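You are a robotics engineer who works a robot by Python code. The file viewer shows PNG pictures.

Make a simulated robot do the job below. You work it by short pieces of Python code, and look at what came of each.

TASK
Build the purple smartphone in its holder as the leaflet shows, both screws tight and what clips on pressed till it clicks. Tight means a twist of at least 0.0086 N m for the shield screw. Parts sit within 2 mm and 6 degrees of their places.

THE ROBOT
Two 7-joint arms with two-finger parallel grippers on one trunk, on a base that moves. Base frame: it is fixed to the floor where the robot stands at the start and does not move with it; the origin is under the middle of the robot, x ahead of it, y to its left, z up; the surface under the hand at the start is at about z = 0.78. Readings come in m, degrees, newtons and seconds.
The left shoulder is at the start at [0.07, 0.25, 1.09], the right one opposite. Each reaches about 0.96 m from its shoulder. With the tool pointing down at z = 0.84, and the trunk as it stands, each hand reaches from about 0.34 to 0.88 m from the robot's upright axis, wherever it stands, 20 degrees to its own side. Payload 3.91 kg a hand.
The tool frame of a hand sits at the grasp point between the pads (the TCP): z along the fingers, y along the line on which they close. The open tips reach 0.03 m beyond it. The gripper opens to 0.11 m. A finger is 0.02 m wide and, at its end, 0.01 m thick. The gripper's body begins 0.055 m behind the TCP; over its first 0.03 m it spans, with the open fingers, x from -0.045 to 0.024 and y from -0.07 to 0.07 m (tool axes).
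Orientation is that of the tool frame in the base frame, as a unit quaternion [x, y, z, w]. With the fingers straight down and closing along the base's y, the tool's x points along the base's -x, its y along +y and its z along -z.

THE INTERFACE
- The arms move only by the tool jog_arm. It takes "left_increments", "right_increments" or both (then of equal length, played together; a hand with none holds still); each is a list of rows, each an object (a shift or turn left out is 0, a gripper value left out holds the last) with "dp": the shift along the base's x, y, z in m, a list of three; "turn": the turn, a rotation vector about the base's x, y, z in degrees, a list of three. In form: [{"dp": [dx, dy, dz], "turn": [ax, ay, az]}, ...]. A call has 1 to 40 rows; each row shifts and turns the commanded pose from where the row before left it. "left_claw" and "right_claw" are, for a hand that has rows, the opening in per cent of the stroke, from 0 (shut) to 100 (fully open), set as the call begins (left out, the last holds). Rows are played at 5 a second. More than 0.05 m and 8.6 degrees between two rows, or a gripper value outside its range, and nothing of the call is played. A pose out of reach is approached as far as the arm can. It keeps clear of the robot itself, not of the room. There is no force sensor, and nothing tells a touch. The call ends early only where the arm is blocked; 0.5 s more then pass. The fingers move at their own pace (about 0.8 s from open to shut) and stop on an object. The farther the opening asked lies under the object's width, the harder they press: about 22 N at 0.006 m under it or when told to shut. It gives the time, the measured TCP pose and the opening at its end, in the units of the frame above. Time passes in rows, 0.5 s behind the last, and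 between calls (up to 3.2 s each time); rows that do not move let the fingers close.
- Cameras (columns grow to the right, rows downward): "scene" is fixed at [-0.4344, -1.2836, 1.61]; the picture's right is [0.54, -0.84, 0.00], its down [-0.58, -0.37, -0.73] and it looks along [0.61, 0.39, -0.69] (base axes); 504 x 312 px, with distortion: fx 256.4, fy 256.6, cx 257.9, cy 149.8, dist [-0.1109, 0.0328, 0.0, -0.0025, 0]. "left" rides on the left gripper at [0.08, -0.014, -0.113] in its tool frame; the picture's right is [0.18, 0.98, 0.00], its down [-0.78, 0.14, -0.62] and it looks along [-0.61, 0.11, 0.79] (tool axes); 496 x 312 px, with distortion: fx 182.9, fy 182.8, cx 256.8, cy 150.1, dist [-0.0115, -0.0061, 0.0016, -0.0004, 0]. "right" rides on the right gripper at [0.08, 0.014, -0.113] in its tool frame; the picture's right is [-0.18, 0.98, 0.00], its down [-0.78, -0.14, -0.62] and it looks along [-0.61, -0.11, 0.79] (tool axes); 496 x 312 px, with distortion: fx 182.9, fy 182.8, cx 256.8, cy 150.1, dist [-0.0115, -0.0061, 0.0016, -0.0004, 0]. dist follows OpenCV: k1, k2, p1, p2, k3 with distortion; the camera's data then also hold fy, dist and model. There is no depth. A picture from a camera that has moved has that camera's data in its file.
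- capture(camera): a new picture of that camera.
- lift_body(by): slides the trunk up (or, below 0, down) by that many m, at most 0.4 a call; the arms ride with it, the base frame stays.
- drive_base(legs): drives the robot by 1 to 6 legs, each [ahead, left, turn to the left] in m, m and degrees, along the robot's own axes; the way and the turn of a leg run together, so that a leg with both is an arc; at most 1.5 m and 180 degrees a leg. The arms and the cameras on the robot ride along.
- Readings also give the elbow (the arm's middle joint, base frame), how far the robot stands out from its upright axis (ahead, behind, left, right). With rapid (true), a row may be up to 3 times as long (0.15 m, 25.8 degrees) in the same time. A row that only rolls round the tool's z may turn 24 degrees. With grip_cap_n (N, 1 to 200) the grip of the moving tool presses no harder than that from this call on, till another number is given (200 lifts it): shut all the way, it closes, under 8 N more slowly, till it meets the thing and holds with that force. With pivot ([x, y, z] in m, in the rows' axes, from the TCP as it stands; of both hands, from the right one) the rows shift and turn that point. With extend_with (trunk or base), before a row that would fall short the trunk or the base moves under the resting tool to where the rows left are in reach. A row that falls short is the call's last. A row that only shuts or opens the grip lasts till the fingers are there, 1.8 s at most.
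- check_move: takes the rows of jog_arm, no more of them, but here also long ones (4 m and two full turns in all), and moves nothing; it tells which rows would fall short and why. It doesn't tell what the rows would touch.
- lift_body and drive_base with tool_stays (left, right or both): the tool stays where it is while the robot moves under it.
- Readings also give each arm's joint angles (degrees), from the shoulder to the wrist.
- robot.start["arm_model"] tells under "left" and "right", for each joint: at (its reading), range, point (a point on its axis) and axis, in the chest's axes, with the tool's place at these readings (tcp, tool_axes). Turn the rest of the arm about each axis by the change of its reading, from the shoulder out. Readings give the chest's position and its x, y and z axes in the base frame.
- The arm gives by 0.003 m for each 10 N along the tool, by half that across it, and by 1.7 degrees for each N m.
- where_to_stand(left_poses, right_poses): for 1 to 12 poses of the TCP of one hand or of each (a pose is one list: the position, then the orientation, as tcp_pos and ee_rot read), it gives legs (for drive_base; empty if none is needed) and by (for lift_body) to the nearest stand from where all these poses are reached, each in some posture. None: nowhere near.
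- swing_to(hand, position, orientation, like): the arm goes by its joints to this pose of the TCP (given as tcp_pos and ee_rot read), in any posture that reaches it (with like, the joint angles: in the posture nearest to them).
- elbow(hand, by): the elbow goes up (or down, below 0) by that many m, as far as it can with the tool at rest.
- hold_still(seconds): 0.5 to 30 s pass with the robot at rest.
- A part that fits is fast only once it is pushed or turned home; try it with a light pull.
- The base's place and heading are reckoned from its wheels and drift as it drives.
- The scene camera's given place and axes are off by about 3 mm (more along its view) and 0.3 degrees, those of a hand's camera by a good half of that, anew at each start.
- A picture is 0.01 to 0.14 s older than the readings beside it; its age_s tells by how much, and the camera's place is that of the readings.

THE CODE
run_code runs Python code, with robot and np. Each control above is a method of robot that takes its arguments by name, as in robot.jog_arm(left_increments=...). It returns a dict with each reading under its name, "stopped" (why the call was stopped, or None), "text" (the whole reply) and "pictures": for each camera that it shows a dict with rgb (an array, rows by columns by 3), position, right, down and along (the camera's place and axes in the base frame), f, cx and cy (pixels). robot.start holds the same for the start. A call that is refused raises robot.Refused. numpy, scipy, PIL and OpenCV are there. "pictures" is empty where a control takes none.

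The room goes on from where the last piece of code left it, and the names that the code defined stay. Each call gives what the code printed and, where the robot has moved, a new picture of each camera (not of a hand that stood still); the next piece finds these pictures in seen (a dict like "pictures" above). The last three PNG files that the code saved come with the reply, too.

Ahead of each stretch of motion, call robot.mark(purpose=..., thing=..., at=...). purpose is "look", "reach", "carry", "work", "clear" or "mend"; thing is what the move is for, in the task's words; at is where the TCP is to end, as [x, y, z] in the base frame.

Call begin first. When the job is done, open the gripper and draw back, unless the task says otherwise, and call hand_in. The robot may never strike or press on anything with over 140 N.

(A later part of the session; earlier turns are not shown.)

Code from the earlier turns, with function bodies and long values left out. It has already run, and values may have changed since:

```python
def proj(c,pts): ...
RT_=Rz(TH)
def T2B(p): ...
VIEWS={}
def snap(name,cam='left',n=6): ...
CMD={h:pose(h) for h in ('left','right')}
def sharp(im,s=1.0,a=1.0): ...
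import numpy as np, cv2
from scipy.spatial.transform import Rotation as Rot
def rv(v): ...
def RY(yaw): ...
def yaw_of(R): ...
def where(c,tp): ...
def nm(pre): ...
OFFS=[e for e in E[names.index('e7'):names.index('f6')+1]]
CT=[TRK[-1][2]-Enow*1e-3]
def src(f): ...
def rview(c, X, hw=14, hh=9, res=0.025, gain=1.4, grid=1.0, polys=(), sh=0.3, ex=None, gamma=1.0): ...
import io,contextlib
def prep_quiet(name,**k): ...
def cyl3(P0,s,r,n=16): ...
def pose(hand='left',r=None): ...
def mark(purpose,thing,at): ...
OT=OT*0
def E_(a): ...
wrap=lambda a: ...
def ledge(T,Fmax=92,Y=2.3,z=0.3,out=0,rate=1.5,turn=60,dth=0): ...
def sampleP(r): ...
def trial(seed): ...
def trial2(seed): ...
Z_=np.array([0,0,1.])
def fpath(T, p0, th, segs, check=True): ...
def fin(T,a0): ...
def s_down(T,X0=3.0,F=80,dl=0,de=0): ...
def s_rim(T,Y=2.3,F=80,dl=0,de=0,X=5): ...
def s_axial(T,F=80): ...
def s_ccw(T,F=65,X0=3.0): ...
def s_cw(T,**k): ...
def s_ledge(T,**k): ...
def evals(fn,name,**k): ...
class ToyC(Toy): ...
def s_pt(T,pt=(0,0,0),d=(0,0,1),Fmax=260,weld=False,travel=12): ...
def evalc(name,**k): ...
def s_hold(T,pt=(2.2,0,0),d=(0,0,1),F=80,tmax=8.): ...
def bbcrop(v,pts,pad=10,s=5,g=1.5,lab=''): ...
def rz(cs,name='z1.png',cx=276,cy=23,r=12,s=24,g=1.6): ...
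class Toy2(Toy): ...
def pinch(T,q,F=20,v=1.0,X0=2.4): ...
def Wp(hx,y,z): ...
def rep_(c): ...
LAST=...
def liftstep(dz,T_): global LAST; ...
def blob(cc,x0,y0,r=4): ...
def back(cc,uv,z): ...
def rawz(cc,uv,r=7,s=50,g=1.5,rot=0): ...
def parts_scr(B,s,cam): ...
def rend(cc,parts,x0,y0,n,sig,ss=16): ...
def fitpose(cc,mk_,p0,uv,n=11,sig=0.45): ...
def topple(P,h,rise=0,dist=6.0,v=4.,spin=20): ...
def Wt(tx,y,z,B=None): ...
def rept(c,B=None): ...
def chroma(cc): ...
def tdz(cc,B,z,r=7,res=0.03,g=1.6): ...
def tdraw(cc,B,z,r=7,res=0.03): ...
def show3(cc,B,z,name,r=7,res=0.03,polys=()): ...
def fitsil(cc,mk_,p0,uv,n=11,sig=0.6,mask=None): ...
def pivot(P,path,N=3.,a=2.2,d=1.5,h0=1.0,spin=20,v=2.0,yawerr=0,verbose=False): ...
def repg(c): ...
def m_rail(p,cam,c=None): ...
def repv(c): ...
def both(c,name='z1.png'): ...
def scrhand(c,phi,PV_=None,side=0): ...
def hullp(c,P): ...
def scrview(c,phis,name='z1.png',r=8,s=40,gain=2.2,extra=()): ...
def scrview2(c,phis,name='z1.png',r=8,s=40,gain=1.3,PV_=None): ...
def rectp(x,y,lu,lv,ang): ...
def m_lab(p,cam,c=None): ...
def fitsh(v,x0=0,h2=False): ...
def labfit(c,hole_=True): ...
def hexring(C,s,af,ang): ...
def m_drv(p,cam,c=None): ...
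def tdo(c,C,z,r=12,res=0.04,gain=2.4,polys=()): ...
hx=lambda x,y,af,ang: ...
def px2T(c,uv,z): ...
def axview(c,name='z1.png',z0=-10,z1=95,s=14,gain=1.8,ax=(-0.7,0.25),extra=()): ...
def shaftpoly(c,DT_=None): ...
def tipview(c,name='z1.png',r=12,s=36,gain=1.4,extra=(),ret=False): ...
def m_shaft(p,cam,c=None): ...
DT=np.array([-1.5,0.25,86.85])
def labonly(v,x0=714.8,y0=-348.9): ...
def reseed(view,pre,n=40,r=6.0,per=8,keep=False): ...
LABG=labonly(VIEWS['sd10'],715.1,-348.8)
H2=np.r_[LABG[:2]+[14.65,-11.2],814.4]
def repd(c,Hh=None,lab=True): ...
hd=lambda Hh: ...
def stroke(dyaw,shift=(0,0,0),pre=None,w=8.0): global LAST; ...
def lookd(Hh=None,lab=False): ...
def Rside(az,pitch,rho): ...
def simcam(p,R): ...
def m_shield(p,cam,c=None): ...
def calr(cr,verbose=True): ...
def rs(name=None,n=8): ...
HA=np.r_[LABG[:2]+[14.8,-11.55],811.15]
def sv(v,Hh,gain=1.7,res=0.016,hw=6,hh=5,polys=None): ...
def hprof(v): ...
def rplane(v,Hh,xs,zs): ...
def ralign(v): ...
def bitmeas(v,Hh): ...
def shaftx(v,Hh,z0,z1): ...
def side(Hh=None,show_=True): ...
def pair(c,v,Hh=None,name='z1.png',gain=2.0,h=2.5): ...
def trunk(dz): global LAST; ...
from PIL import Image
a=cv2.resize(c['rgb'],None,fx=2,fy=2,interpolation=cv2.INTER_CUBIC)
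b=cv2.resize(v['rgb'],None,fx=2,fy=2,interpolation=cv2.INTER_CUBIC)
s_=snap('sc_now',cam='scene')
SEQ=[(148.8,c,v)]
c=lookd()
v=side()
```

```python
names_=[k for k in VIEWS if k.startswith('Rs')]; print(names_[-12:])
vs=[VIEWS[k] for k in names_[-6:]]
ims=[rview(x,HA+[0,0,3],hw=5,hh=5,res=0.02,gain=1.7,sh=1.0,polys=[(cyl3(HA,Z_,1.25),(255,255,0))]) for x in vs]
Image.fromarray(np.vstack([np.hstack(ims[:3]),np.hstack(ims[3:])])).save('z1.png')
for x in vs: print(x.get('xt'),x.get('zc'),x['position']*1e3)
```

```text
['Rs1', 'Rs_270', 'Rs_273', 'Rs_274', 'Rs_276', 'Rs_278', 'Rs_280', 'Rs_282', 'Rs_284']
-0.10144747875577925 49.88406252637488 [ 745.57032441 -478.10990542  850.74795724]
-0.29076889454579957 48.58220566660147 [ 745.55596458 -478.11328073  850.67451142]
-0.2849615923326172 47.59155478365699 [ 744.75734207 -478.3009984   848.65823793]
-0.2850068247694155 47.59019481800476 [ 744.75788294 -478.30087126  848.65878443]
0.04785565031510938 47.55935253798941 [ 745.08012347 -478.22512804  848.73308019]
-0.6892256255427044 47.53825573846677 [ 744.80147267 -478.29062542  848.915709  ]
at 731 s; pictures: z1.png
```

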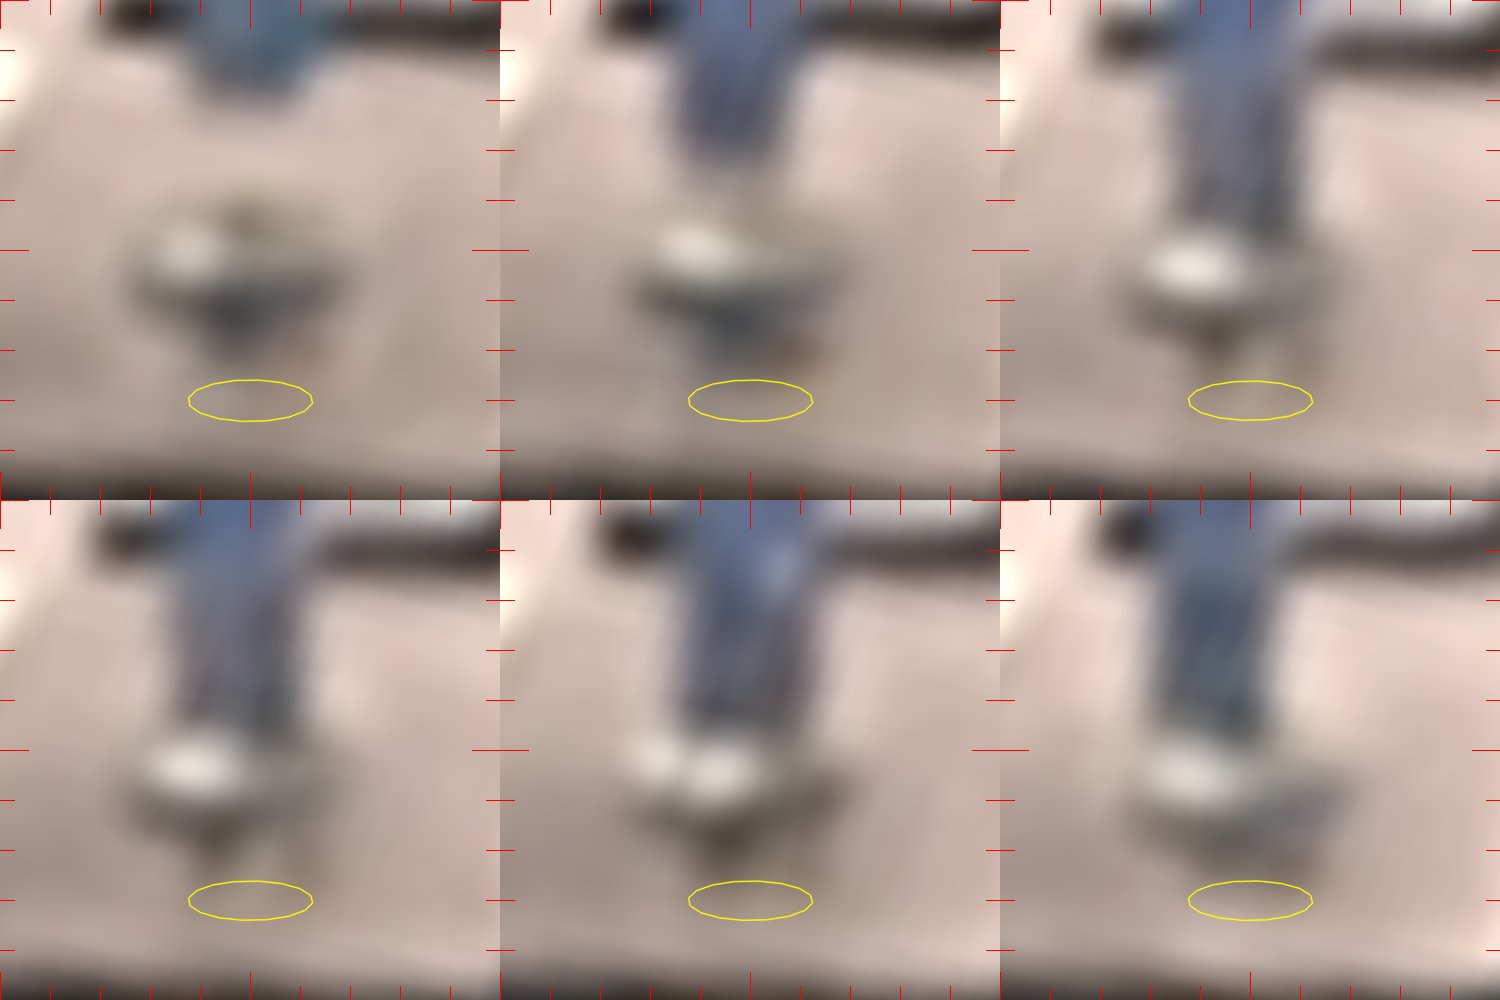

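```python
names_=[k for k in VIEWS if k.startswith('sd')]; print(names_[-8:])
def zoomtip(c,r=7,s=34,sh=1.0):
    uv=proj(c,where(c,DT-[0,0,1])*1e-3).round().astype(int).ravel()
    f=sharp(c['f32'],1,sh)[uv[1]-r:uv[1]+r,uv[0]-r:uv[0]+r]
    f=cv2.resize(f.astype(np.float32),None,fx=s,fy=s,interpolation=cv2.INTER_LANCZOS4); lo,hi=np.percentile(f,[0.5,99.8]); return np.clip((f-lo*0.7)/(hi-lo*0.7)*255,0,255).astype(np.uint8)
cs=[VIEWS[k] for k in names_[-8:]]
ims=[zoomtip(x) for x in cs]
Image.fromarray(np.vstack([np.hstack(ims[:4]),np.hstack(ims[4:])])).save('z1.png')
for x in cs: print(round(yaw_of(x['R']),1),where(x,DT).round(2))
```

```text
['sd_268', 'sd_271', 'sd_272', 'sd_275', 'sd_277', 'sd_279', 'sd_281', 'sd_283']
-175.9 [ 729.87 -359.02  813.47]
-176.3 [ 729.87 -358.64  813.71]
-176.3 [ 728.46 -359.3   815.83]
-176.2 [ 728.5  -360.03  814.67]
-176.2 [ 728.62 -360.52  813.57]
-176.2 [ 728.62 -360.52  813.56]
148.8 [ 728.73 -359.91  813.85]
93.9 [ 728.67 -359.15  813.06]
at 731 s; pictures: z1.png
```

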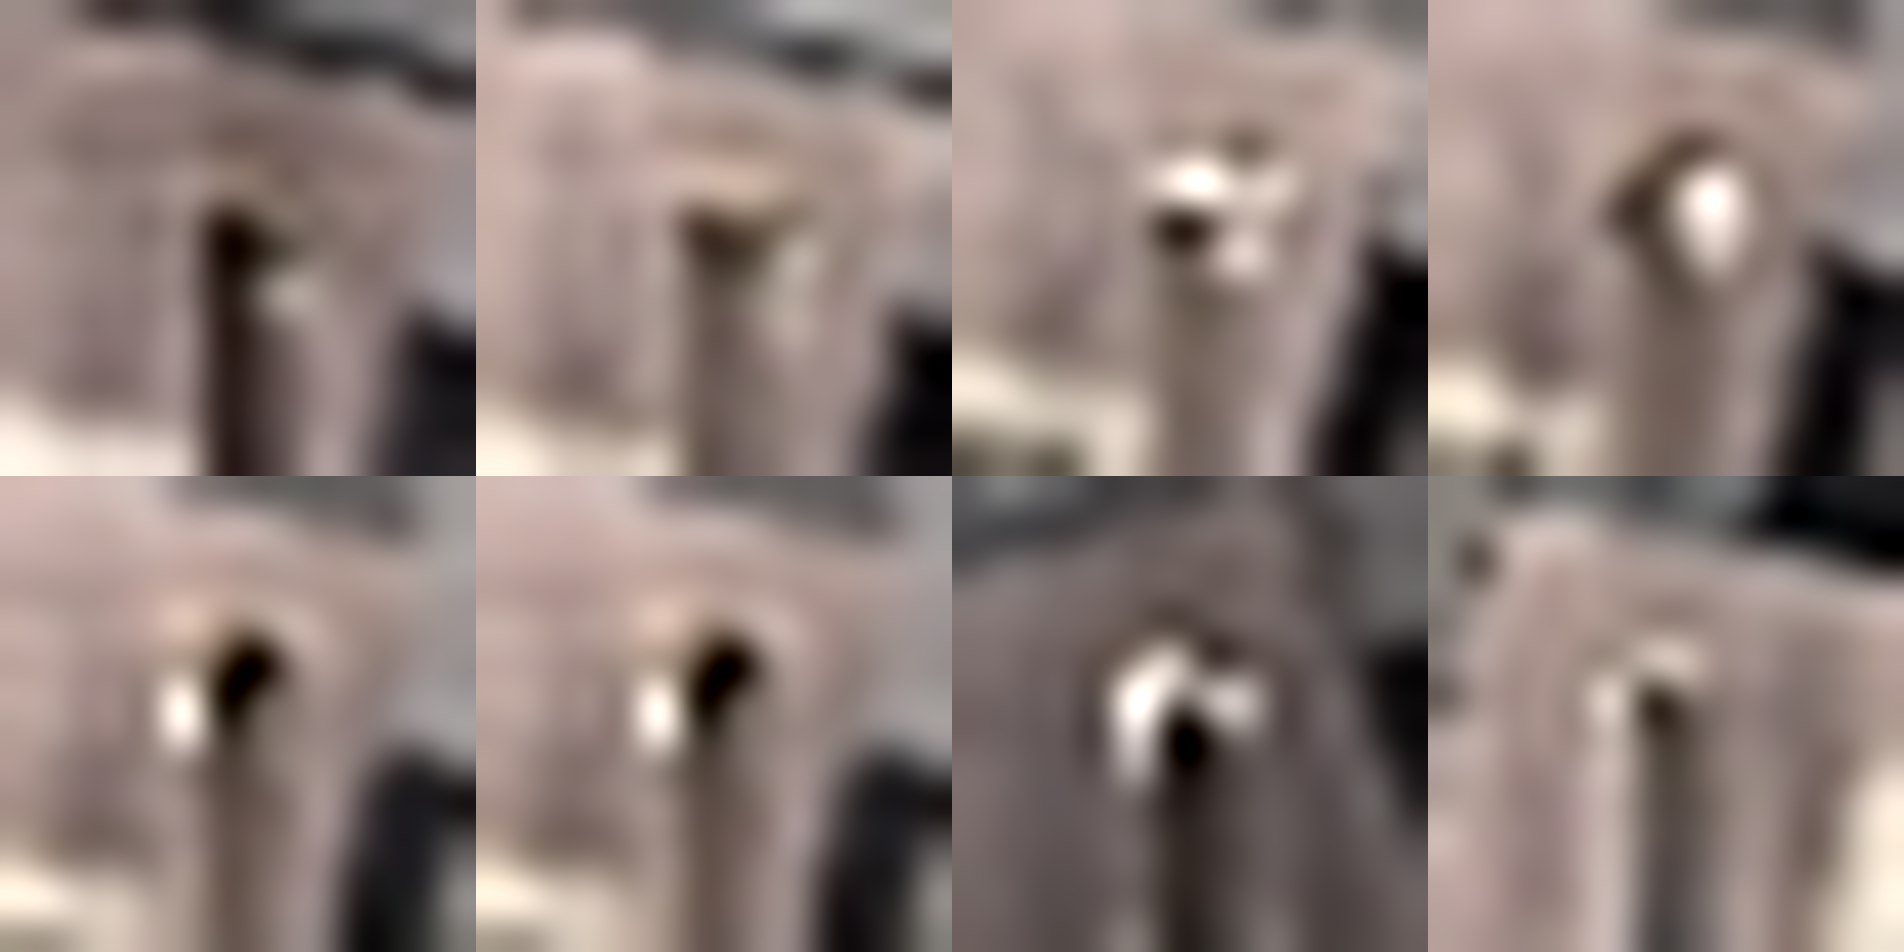

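```python
stroke(-90,shift=(0.4,-0.2,0)); c=lookd(); v=side(); pair(c,v,gain=1.4); SEQ.append((yaw_of(c['R']),c,v))
```

```text
yaw 3.7 q7 -103 | tip-head [-0.25 -0.09 -2.02]  label shift [0. 0.] corrected [-0.25 -0.09] | z 812.38 off [1.39 1.34 0.3 ] tilt [-0.03  0.36] gap 13.2 n 18
   side: tip x -1.28 (top -1.80 mid -1.54) cone z 47.31 | reg [0.63 2.02] q 0.98
at 734 s; pictures: scene, left, z1.png
```

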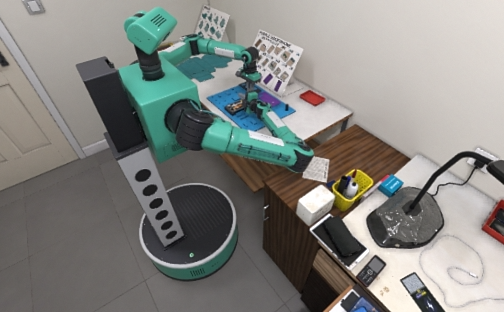

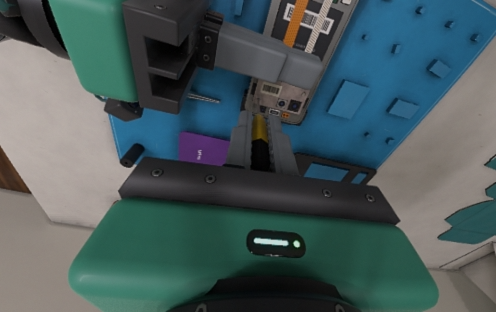

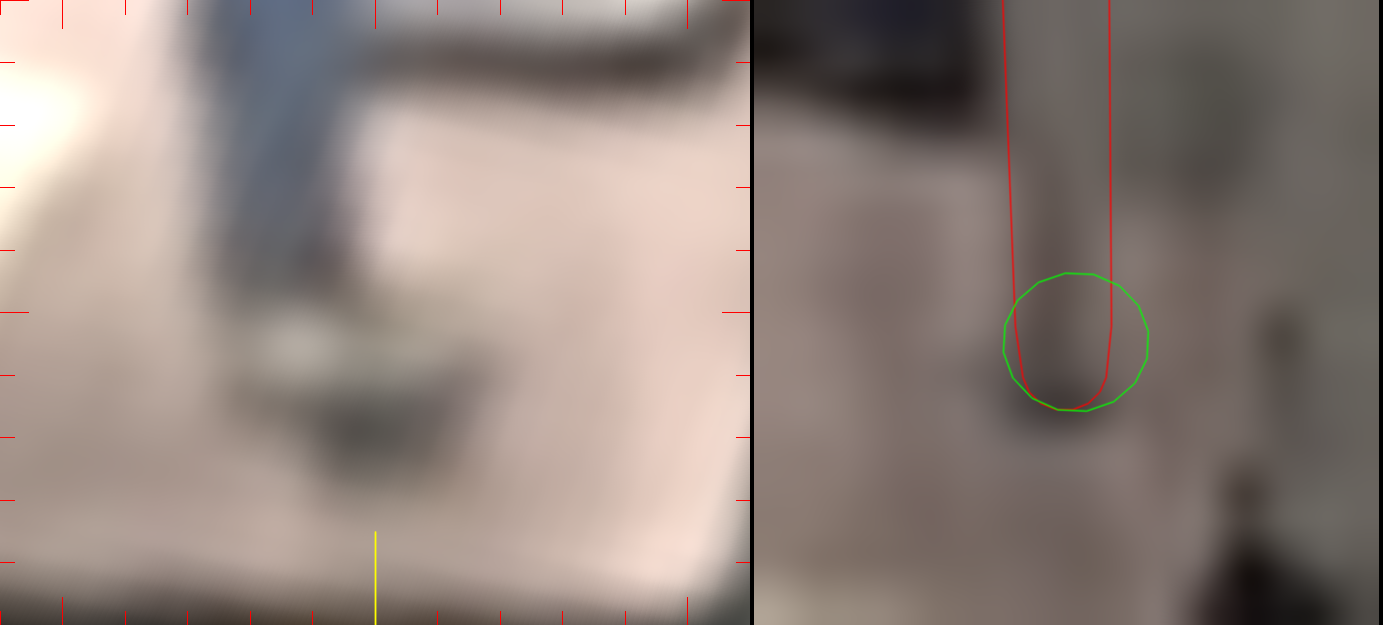

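```python
names_=[k for k in VIEWS if k.startswith('Rs')]
sel=[names_[i] for i in (1,2,3,5,7,8,9)]; print(sel, names_)
vs=[VIEWS[k] for k in sel]
def nz(x,Hh=HA,hw=4,hh=4,res=0.02,zc=2.0):
    im=rview(x,Hh+[0,0,zc],hw=hw,hh=hh,res=res,gain=1.0,sh=1.0,grid=0).astype(np.float32)
    ref=np.median(im[int(im.shape[0]*0.3):int(im.shape[0]*0.7),-25:]); im=np.clip((im/ref-0.35)/(1.35-0.35),0,1)*255; im=im.astype(np.uint8).copy()
    for k in range(-3,4):
        y=int((hh-k)/res); cv2.line(im,(0,y),(im.shape[1],y),(255,0,0),1) if k in(-1,1) else cv2.line(im,(0,y),(15,y),(255,0,0),1)
        x_=int((k+hw)/res); cv2.line(im,(x_,0),(x_,15),(255,0,0),1); cv2.line(im,(x_,im.shape[0]),(x_,im.shape[0]-15),(255,0,0),1)
    return im
ims=[nz(x) for x in vs]+[np.zeros((400,400,3),np.uint8)]
Image.fromarray(np.vstack([np.hstack(ims[:4]),np.hstack(ims[4:8])])).save('z1.png')
```

```text
['Rs_270', 'Rs_273', 'Rs_274', 'Rs_278', 'Rs_282', 'Rs_284', 'Rs_286'] ['Rs1', 'Rs_270', 'Rs_273', 'Rs_274', 'Rs_276', 'Rs_278', 'Rs_280', 'Rs_282', 'Rs_284', 'Rs_286']
at 734 s; pictures: z1.png
```

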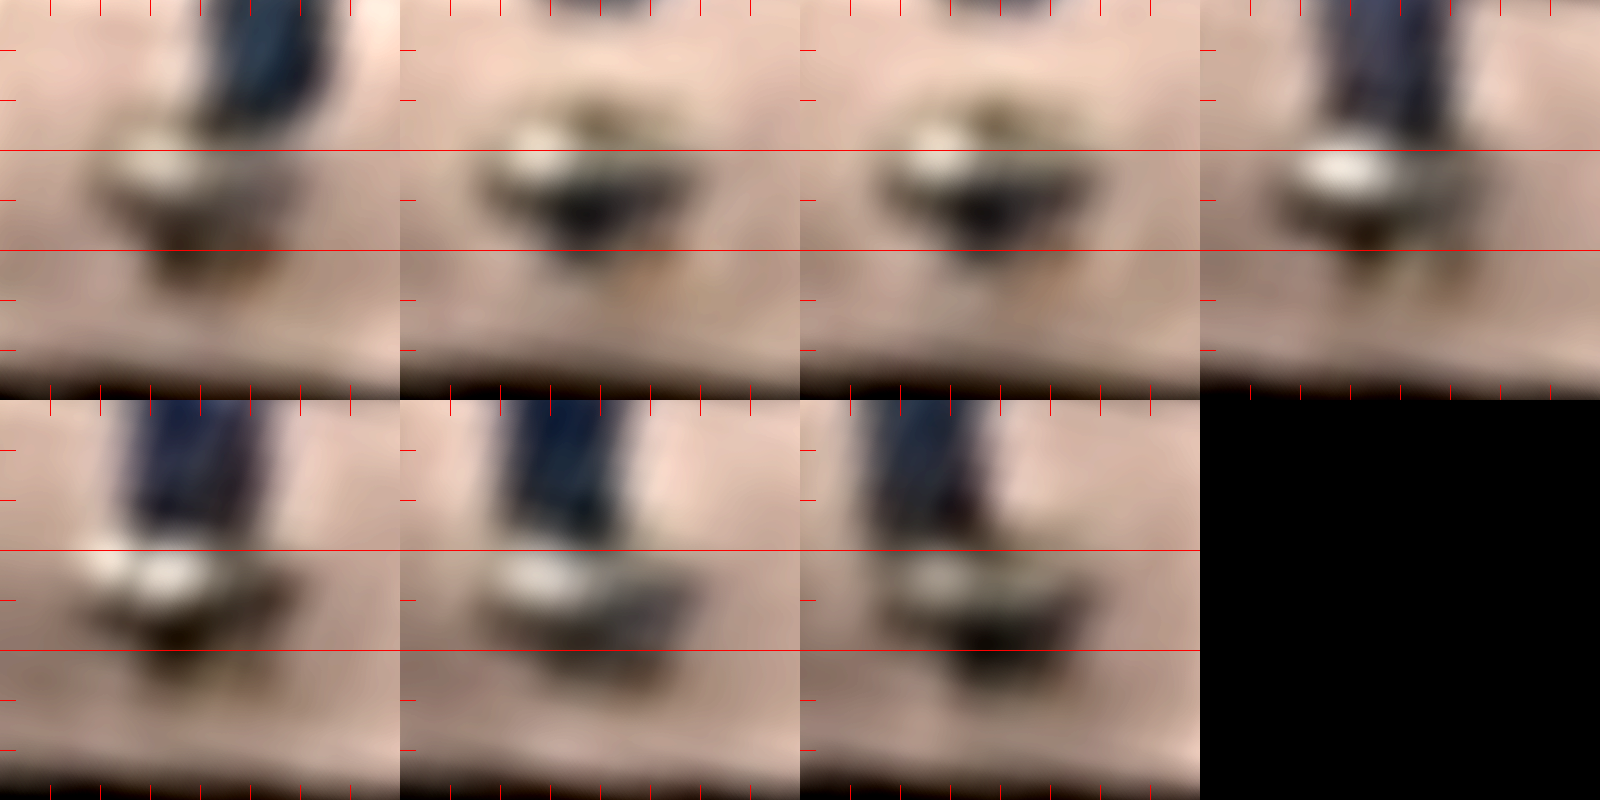

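```python
names_=[k for k in VIEWS if k.startswith('R') ]; print(names_)
for k in ['Rs1','Rs_270','Rs_273','Rs_276']: print(k,VIEWS[k].get('zc'),VIEWS[k].get('xt'))
def raw(x,X,r=9,s=26):
    uv=proj(x,np.array(X)*1e-3).round().astype(int).ravel(); f=x['f32'][uv[1]-r:uv[1]+r,uv[0]-2*r:uv[0]+r]
    f=np.rot90(f,-1); ref=np.median(f[r*2:,:]); return cv2.resize(np.clip(f/ref*150,0,255).astype(np.uint8),None,fx=s,fy=s,interpolation=cv2.INTER_NEAREST)
ims=[raw(VIEWS[k],HA+[0,0,3]) for k in ['Rs1','Rs_273','Rs_276','Rs_278']]
Image.fromarray(np.hstack(ims)).save('z1.png')
print(proj(VIEWS['Rs_273'],np.array([HA,HA+[0,0,1],HA+[1,0,0],HA+[0,1,0]])*1e-3))
```

```text
['R0', 'R5', 'R6', 'R7', 'R8', 'R9', 'R10', 'R11', 'R12', 'R13', 'R14', 'R15', 'R16', 'R17', 'R18', 'R20', 'R21', 'R22', 'R23', 'R24', 'R25', 'R26', 'R27', 'R28', 'R29', 'R30', 'R31', 'R32', 'R33', 'Rblk', 'R34', 'R35', 'R36', 'R37', 'R38', 'R39', 'R40', 'R41', 'R42', 'R43', 'R44', 'R45', 'R46', 'R47', 'R48', 'R49', 'R50', 'R50b', 'R51', 'R52', 'R53', 'R54', 'R55', 'R56', 'R57', 'R58', 'Rref', 'R_252', 'R_255', 'R_256', 'R_257', 'R_258', 'R_259', 'R_260', 'R_261', 'R_263', 'R_269', 'Rs1', 'Rs_270', 'Rs_273', 'Rs_274', 'Rs_276', 'Rs_278', 'Rs_280', 'Rs_282', 'Rs_284', 'Rs_286']
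Rs1 None None
Rs_270 None None
Rs_273 None None
Rs_276 48.58220566660147 -0.29076889454579957
[[327.21860553  29.02207536]
 [325.41049677  29.75728692]
 [326.93341954  26.99528369]
 [326.57784148  29.00240533]]
at 734 s; pictures: z1.png
```

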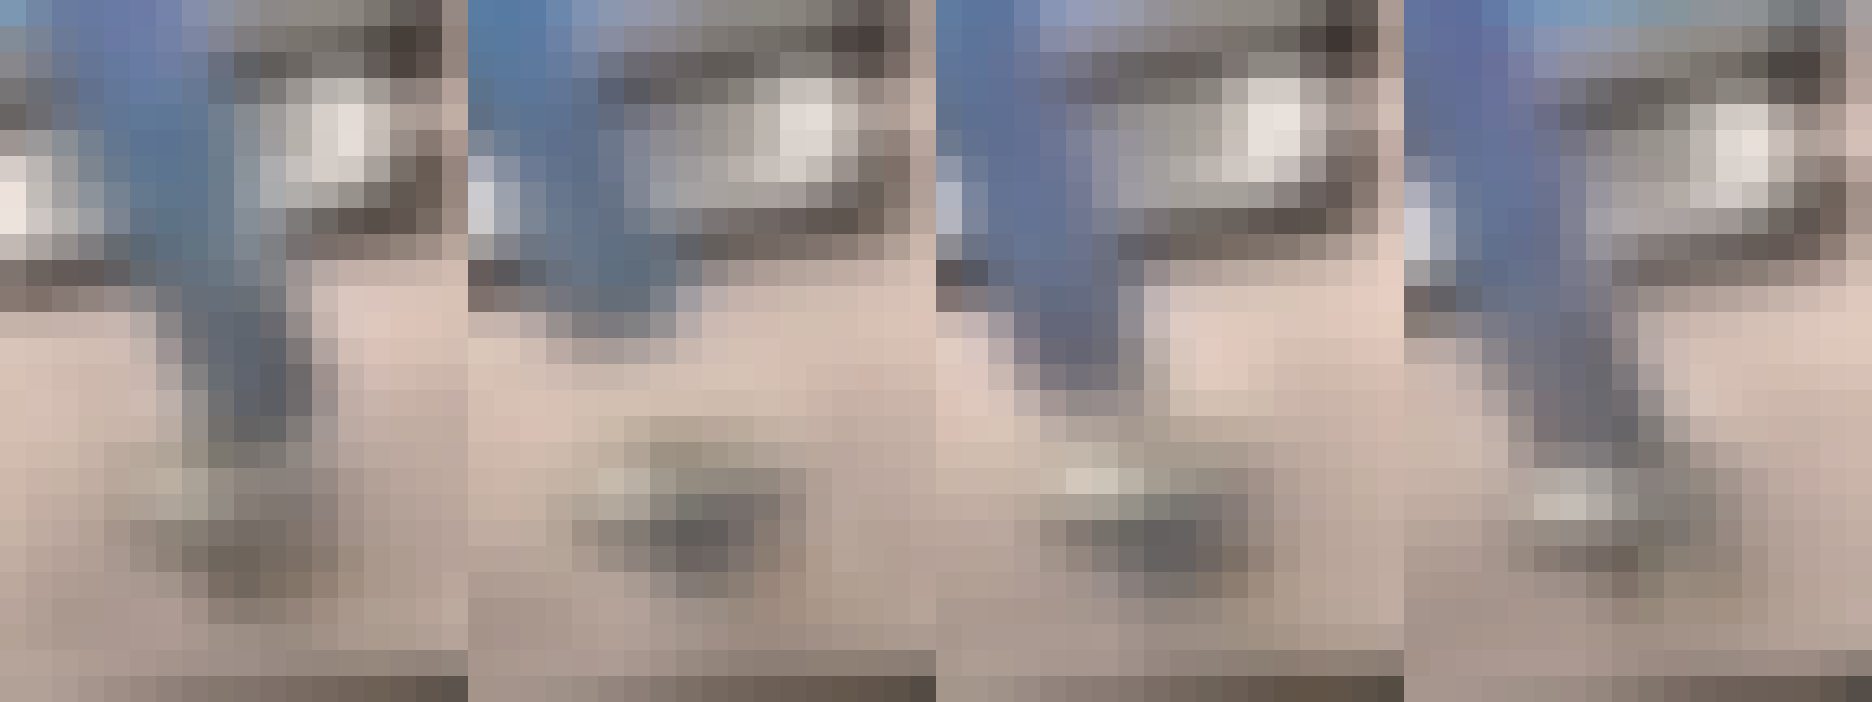

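```python
names_=[k for k in VIEWS if k.startswith('sd')]
for k in names_:
    x=VIEWS[k]; print(k,'yaw %.1f'%yaw_of(x['Rt']),'rep tilt',np.degrees(x['Rt'][:2,2]).round(2),'loc tilt',np.degrees(x['R'][:2,2]).round(2),'rep tcp',(x['tcp']*1e3).round(1),'q',x['q'])
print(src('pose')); print(LAST['text'][:1500])
```

```text
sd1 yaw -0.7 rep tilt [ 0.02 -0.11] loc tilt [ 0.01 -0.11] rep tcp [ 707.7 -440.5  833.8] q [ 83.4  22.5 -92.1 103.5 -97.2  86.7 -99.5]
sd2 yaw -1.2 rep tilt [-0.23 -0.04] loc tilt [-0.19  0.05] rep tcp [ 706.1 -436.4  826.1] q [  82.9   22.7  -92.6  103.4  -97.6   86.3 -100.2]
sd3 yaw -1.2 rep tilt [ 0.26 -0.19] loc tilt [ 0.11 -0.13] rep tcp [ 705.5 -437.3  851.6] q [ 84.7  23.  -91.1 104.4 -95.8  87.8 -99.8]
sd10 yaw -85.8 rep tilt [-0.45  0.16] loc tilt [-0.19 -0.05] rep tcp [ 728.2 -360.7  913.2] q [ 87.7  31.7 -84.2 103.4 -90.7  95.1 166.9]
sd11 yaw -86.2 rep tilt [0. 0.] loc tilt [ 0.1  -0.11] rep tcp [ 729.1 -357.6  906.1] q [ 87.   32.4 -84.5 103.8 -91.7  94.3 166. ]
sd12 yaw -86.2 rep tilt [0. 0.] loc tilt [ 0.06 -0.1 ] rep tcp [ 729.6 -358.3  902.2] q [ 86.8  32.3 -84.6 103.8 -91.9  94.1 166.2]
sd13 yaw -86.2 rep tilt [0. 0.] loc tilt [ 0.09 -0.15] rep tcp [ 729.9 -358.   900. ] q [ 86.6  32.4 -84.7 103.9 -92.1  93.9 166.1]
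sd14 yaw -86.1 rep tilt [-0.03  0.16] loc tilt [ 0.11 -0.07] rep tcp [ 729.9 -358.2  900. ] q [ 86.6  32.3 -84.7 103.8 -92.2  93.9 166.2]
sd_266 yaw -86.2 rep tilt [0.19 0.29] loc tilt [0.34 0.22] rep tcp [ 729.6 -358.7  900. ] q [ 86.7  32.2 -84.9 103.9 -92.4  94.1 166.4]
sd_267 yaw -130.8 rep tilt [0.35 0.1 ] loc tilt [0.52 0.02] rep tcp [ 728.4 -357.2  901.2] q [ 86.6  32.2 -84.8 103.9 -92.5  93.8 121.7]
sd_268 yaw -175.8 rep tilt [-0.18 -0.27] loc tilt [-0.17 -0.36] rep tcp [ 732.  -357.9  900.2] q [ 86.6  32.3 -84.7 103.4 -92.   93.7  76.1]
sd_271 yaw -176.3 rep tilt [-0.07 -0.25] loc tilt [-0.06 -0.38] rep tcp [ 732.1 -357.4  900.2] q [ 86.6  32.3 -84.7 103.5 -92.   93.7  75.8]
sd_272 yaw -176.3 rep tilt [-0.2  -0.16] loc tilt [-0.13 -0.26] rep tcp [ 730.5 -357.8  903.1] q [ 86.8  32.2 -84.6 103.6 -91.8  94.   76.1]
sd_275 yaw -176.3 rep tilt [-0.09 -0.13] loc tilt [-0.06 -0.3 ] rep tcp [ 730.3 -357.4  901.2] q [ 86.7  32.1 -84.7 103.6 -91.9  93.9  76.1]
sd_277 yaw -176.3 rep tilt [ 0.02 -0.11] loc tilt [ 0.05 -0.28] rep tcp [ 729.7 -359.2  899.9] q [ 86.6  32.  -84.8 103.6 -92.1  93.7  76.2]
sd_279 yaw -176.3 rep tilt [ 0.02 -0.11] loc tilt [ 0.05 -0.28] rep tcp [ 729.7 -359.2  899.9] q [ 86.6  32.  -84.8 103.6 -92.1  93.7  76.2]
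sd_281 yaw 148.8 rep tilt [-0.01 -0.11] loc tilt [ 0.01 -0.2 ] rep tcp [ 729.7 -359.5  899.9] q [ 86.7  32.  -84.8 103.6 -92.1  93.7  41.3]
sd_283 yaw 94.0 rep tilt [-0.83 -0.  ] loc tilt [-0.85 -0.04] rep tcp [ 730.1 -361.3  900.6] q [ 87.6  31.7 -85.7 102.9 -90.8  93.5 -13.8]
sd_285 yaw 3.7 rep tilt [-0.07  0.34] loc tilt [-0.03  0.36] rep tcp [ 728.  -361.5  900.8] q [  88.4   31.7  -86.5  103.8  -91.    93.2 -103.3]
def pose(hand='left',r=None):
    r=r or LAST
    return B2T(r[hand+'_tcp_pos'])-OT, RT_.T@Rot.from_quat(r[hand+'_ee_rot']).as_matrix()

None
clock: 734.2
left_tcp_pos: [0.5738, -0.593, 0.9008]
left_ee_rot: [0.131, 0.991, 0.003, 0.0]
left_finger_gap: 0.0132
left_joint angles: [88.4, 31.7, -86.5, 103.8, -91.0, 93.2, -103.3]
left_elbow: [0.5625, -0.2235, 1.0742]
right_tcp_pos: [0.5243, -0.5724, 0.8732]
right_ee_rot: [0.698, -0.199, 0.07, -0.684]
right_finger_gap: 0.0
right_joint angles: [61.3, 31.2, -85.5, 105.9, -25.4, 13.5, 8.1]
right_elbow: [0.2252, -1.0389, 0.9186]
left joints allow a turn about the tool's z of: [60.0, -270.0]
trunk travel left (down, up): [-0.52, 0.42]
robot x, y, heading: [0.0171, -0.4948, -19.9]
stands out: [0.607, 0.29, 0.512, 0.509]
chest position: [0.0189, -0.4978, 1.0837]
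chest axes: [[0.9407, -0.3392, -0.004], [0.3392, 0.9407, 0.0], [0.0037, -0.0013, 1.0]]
at 734 s; pictures: none, as the robot has not moved
```

```python
trunk(2.2); c=lookd(); v=side()
ims=[nz(VIEWS['Rs_273']),nz(VIEWS['Rs_276']),nz(VIEWS['Rs_286']),nz(v)]
Image.fromarray(np.hstack(ims)).save('z1.png')
```

```text
trunk 2.2 t 734.9 None [0.0191, -0.499, 1.0864] [88.3, 31.8, -86.9, 103.8, -90.9, 92.8, -103.2]
yaw 3.8 q7 -103 | tip-head [-0.95 -0.12 -1.48]  label shift [0. 0.] corrected [-0.95 -0.12] | z 812.92 off [ 1.03  1.38 -1.36] tilt [-0.25  0.31] gap 13.2 n 17
   side: tip x -2.04 (top -2.38 mid -2.20) cone z 48.39 | reg [ 0.73 -0.14] q 0.99
at 735 s; pictures: scene, z1.png
```

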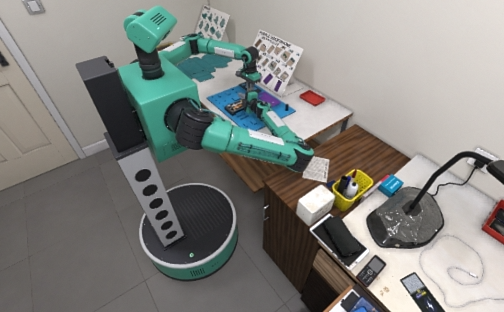

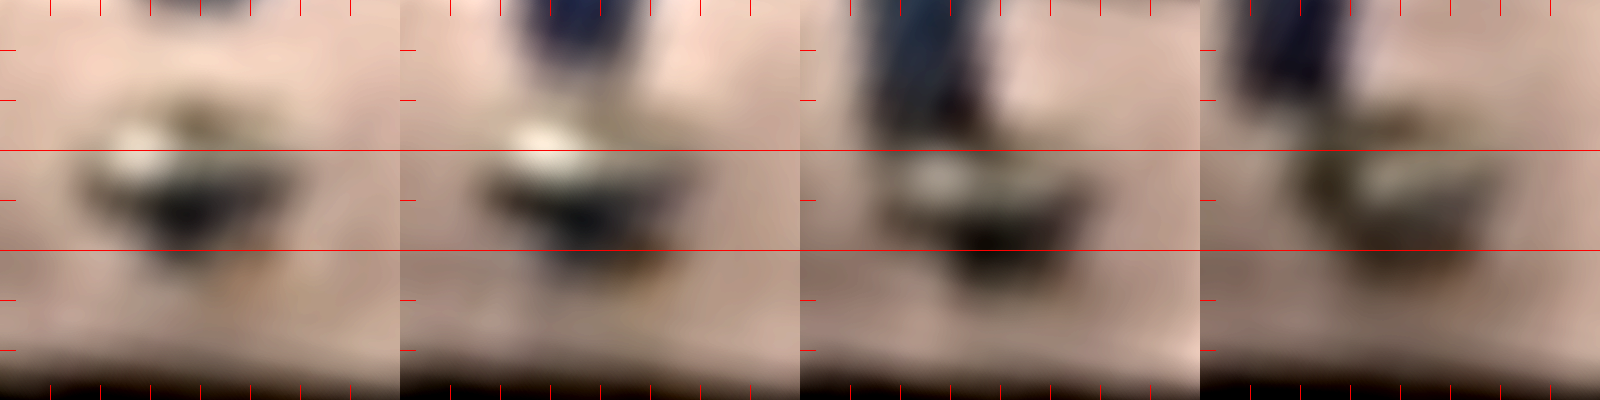

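```python
def swingT(p_mm,R,like,hand='left'):
    global LAST
    pb=T2B(np.array(p_mm)*1e-3+OT); qb=Rot.from_matrix(RT_@R).as_quat()
    LAST=robot.swing_to(hand=hand,position=[float(x) for x in pb],orientation=[float(x) for x in qb],like=[float(x) for x in like])
    p,Rm=pose(hand); print('t %.1f'%LAST['clock'],LAST['stopped'],'rep',(p*1e3).round(2),'tilt',np.degrees(Rm[:2,2]).round(2),'q',LAST[hand+'_joint angles'],'chest',LAST['chest position'])
    CMD[hand]=(np.array(p_mm)*1e-3,R.copy())
    if hand=='left': CT[0]=np.array(p_mm)*1e-3-np.median(OFFS[-14:],0)*1e-3
print(RT_, RY(184).round(3))
mark('work','shield screw',np.array([729.8,-359.3,903.0])*1e-3)
swingT([729.8,-359.3,903.0],RY(184),[86.6,32,-84.8,103.6,-92.1,93.7,76.2])
c=lookd(); v=side()
ims=[nz(VIEWS['Rs_273']),nz(VIEWS['Rs_274']),nz(VIEWS['Rs_276']),nz(v)]
Image.fromarray(np.hstack(ims)).save('z1.png')
```

```text
[[ 0.94681787  0.32176999  0.        ]
 [-0.32176999  0.94681787  0.        ]
 [ 0.          0.          1.        ]] [[ 0.998  0.07   0.   ]
 [ 0.07  -0.998  0.   ]
 [ 0.     0.    -1.   ]]
t 739.0 None rep [ 730.11 -359.13  903.9 ] tilt [ 0.07 -0.34] q [86.8, 32.1, -85.0, 103.7, -91.9, 93.6, 76.4] chest [0.0188, -0.4981, 1.0886]
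yaw -176.1 q7 76 | tip-head [-1.84 -0.59  1.54]  label shift [0. 0.] corrected [-1.84 -0.59] | z 815.94 off [-0.39 -0.27 -0.21] tilt [ 0.03 -0.41] gap 13.2 n 26
   side: tip x -0.72 (top -0.10 mid -0.46) cone z 50.06 | reg [0.58 0.03] q 0.99
at 739 s; pictures: scene, left, z1.png
```

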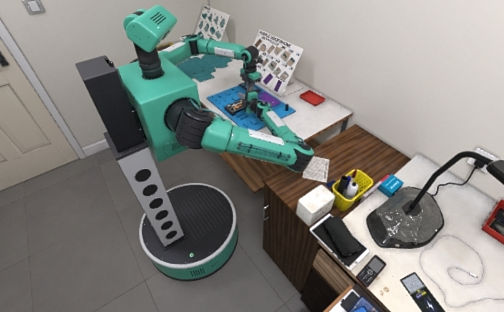

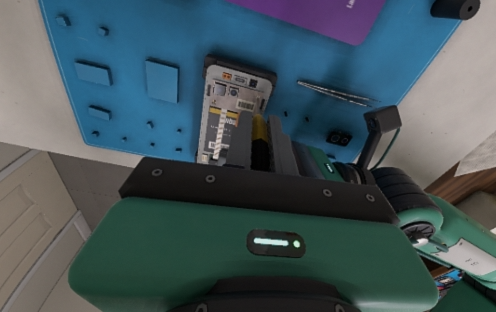

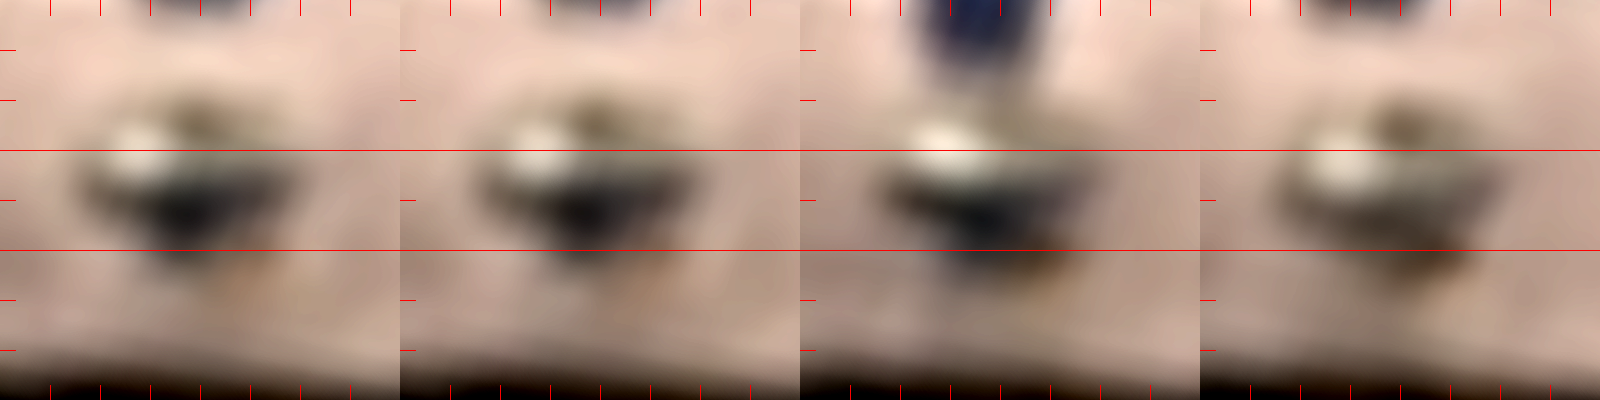

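```python
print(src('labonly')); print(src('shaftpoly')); print(H2,HA,LABG)
for k in ['sd13','sd14','sd_266','sd_267','sd_268','sd_271','sd_272','sd_275','sd_277','sd_281','sd_283','sd_285']+[k for k in VIEWS if k.startswith('sd_')][-2:]:
    x=VIEWS[k]
    try:
        with contextlib.redirect_stdout(io.StringIO()): d=(labonly(x,*LABG[:2])-LABG)[:2]
        e=where(x,DT)-HA; print(k,'yaw %.0f'%yaw_of(x['R']),'raw',e.round(2),'lab',d.round(2),'corr',(e[:2]-d).round(2))
    except Exception as ex: print(k,ex)
```

```text
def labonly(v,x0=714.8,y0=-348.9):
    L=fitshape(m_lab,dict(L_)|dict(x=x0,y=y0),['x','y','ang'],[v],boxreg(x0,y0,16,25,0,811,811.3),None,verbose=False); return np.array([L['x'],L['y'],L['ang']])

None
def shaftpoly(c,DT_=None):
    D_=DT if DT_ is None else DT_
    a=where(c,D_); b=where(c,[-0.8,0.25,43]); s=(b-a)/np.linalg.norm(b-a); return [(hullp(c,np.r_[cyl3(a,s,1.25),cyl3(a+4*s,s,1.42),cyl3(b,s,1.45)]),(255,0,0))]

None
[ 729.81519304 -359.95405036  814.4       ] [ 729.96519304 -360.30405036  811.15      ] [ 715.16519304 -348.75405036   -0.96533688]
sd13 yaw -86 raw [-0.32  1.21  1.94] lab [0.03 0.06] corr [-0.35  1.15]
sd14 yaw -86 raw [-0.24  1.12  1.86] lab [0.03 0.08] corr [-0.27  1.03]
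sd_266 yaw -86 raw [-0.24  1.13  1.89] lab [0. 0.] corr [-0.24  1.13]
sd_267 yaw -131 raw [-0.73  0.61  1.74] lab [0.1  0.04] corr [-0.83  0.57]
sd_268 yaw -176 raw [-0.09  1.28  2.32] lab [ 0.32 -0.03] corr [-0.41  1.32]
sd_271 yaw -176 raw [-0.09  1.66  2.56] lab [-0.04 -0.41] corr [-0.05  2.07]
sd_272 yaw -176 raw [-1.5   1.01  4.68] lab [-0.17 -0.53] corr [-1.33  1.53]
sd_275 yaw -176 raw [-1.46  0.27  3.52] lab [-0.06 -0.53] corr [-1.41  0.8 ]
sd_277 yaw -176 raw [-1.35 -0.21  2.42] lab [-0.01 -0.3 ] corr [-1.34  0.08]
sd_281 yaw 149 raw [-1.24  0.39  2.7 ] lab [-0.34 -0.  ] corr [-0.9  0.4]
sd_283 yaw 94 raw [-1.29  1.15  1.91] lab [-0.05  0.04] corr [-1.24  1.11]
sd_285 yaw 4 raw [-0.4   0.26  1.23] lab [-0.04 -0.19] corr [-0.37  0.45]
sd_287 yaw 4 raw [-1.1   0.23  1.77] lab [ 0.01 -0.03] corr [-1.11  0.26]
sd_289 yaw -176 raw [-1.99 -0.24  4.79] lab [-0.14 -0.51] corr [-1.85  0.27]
at 739 s; pictures: none, as the robot has not moved
```

```python
def tdl(x,Hh,z,hw=5,res=0.025,sh=0.8,d=None):
    if d is None:
        with contextlib.redirect_stdout(io.StringIO()): d=(labonly(x,*LABG[:2])-LABG)[:2]
    a=np.arange(-hw,hw,res)+res/2; U,V=np.meshgrid(a,-a)   # right=+u, up=+v
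    P=np.stack([Hh[0]+d[0]+U,Hh[1]+d[1]+V,np.full_like(U,z)],-1); uv=proj(x,P.reshape(-1,3)*1e-3).reshape(*U.shape,2).astype(np.float32)
    f=cv2.remap(sharp(x['f32'],1,sh).astype(np.float32),uv[...,0],uv[...,1],cv2.INTER_LANCZOS4); return f,d
def tdshow(f,hw=5,res=0.025,lo=0.45,hi=1.6):
    im=(np.clip((f/np.median(f)-lo)/(hi-lo),0,1)*255).astype(np.uint8).copy(); n=im.shape[0]
    cv2.circle(im,(n//2,n//2),int(2.15/res),(0,255,0),1); cv2.drawMarker(im,(n//2,n//2),(255,0,0),cv2.MARKER_CROSS,12,1); return im
ks=['sd10','sd11','sd12','sd_272','sd_275','sd_289','sd_277','sd_281','sd_283','sd_285','sd_287','sd_271']
ims=[]
for k in ks:
    f,d=tdl(VIEWS[k],HA,813.3); im=tdshow(f); cv2.putText(im,k,(5,20),0,0.6,(255,255,0),1); ims.append(im)
Image.fromarray(np.vstack([np.hstack(ims[i:i+4]) for i in (0,4,8)])).save('z1.png')
```

```text
at 739 s; pictures: z1.png
```

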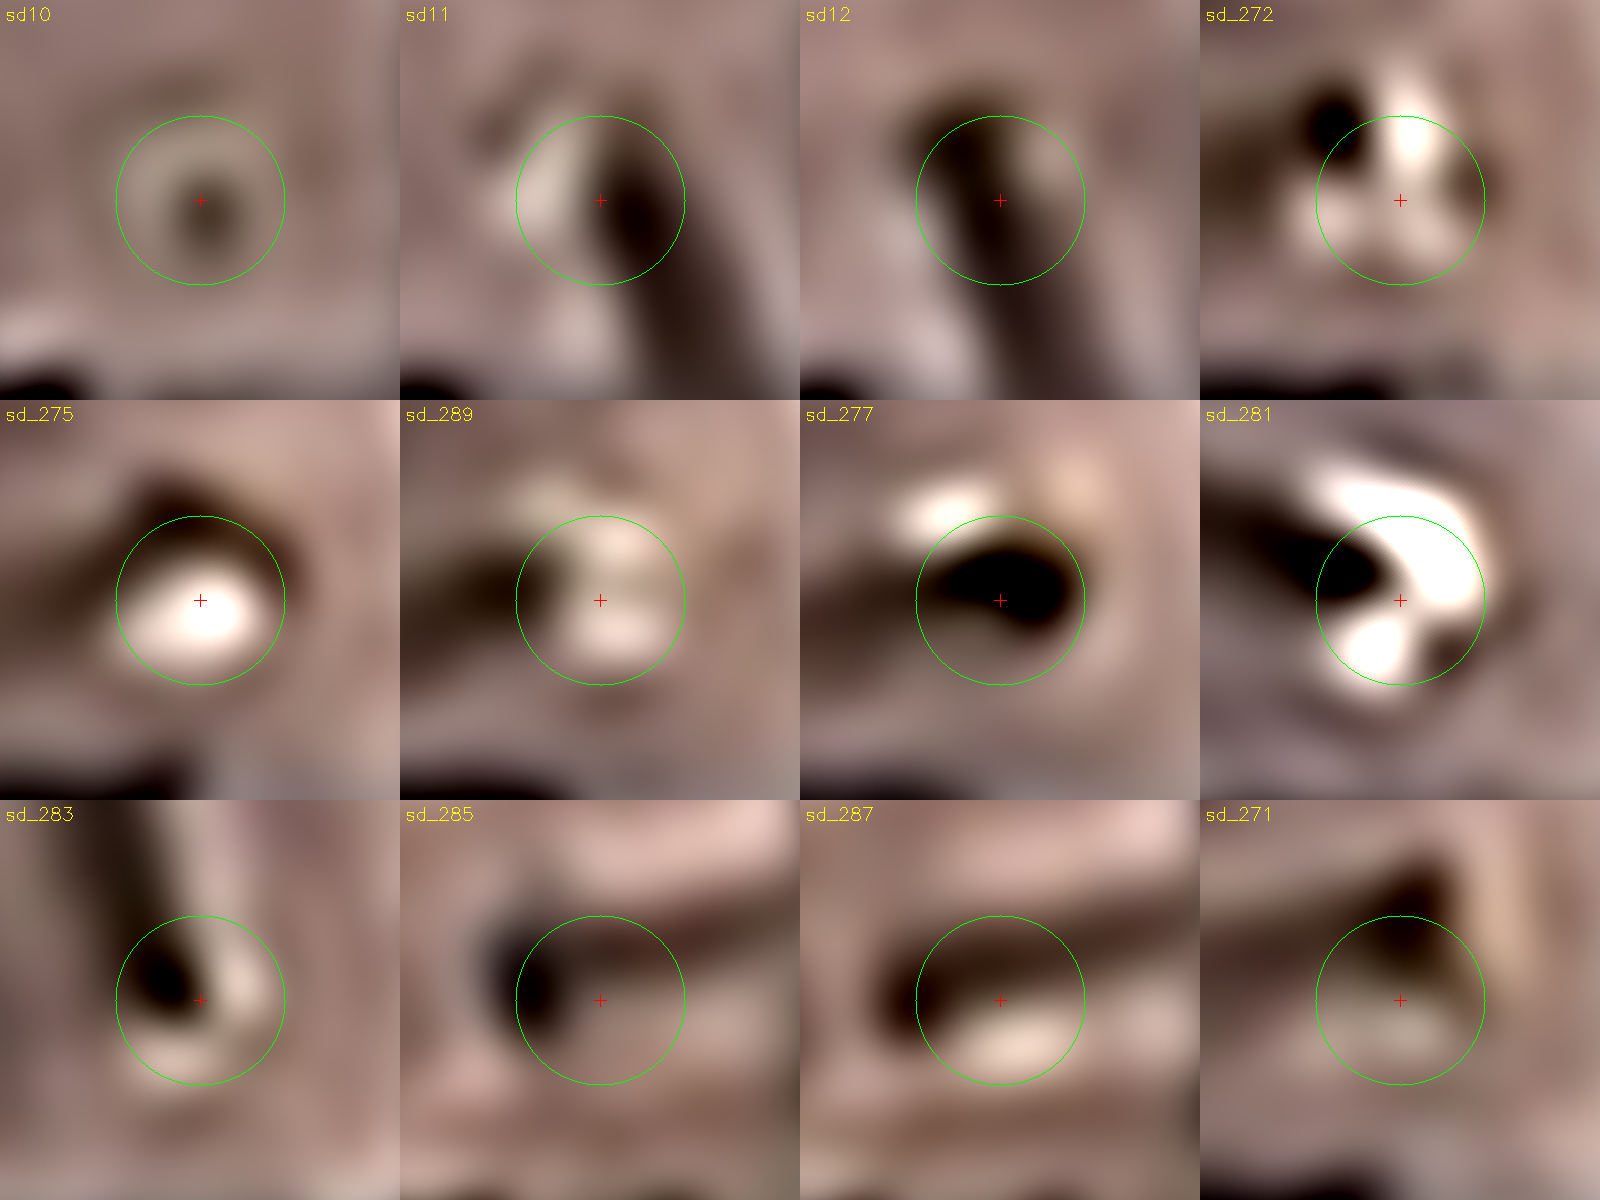

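```python
def roll(dyaw,pre=None,post=None,w=22.5,hold=0):
    # pure roll about the (exactly upright) tool axis; pre/post are shifts in mm, frame T
    global LAST
    n=int(np.ceil(abs(dyaw)/w-1e-9)); rows=[]; tot=np.zeros(3)
    def sh(d):
        d=np.array(d,float); k=max(1,int(np.ceil(np.linalg.norm(d)/1.5))); return [{'dp':T2B(d*1e-3/k).tolist()}]*k
    if pre is not None: rows+=sh(pre); tot+=pre
    rows+=[{'turn':[0,0,dyaw/n]}]*n if n else []
    if post is not None: rows+=sh(post); tot+=post
    rows+=[{'dp':[0,0,0]}]*hold
    while rows:
        LAST=robot.jog_arm(left_increments=rows[:40]); rows=rows[40:]
        if LAST['stopped']: print('STOPPED',LAST['stopped']); break
    p0,R0=CMD['left']; CMD['left']=(p0+tot*1e-3,rv([0,0,dyaw])@R0); CT[0]=CT[0]+tot*1e-3
    p,Rm=pose('left'); print('t %.1f'%LAST['clock'],'yaw %.1f'%yaw_of(Rm),'tilt',np.degrees(Rm[:2,2]).round(2),'q',LAST['left_joint angles'])
def both2(Hh=None,lab=True):
    Hh=HA if Hh is None else Hh
    c=prep_quiet(nm('sd'),contact=True,search=0.003)
    with contextlib.redirect_stdout(io.StringIO()): d=(labonly(c,*LABG[:2])-LABG)[:2]
    e=where(c,DT)-Hh; e2=where(c,DT+[1.0,0,0])-Hh; c['d']=d; c['e']=e2[:2]-d
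    print('   left: tip-hole (label-corrected, sight bias off) %s z %.2f n %d'%(c['e'].round(2),e[2],len(c['obs'])))
    v=side(Hh); return c,v
roll(90,pre=[0.5,0,0]); c,v=both2()
f,d=tdl(c,HA,813.3,d=c['d']); Image.fromarray(np.hstack([nz(v),tdshow(f)])).save('z1.png')
```

```text
t 740.6 yaw -86.2 tilt [-0.16 -0.03] q [87.0, 31.9, -84.6, 103.4, -91.7, 94.3, 166.3]
   left: tip-hole (label-corrected, sight bias off) [1.32 0.62] z 4.51 n 42
   side: tip x 1.24 (top 1.38 mid 1.30) cone z 50.38 | reg [ 0.43 -0.64] q 0.99
at 741 s; pictures: scene, left, z1.png
```

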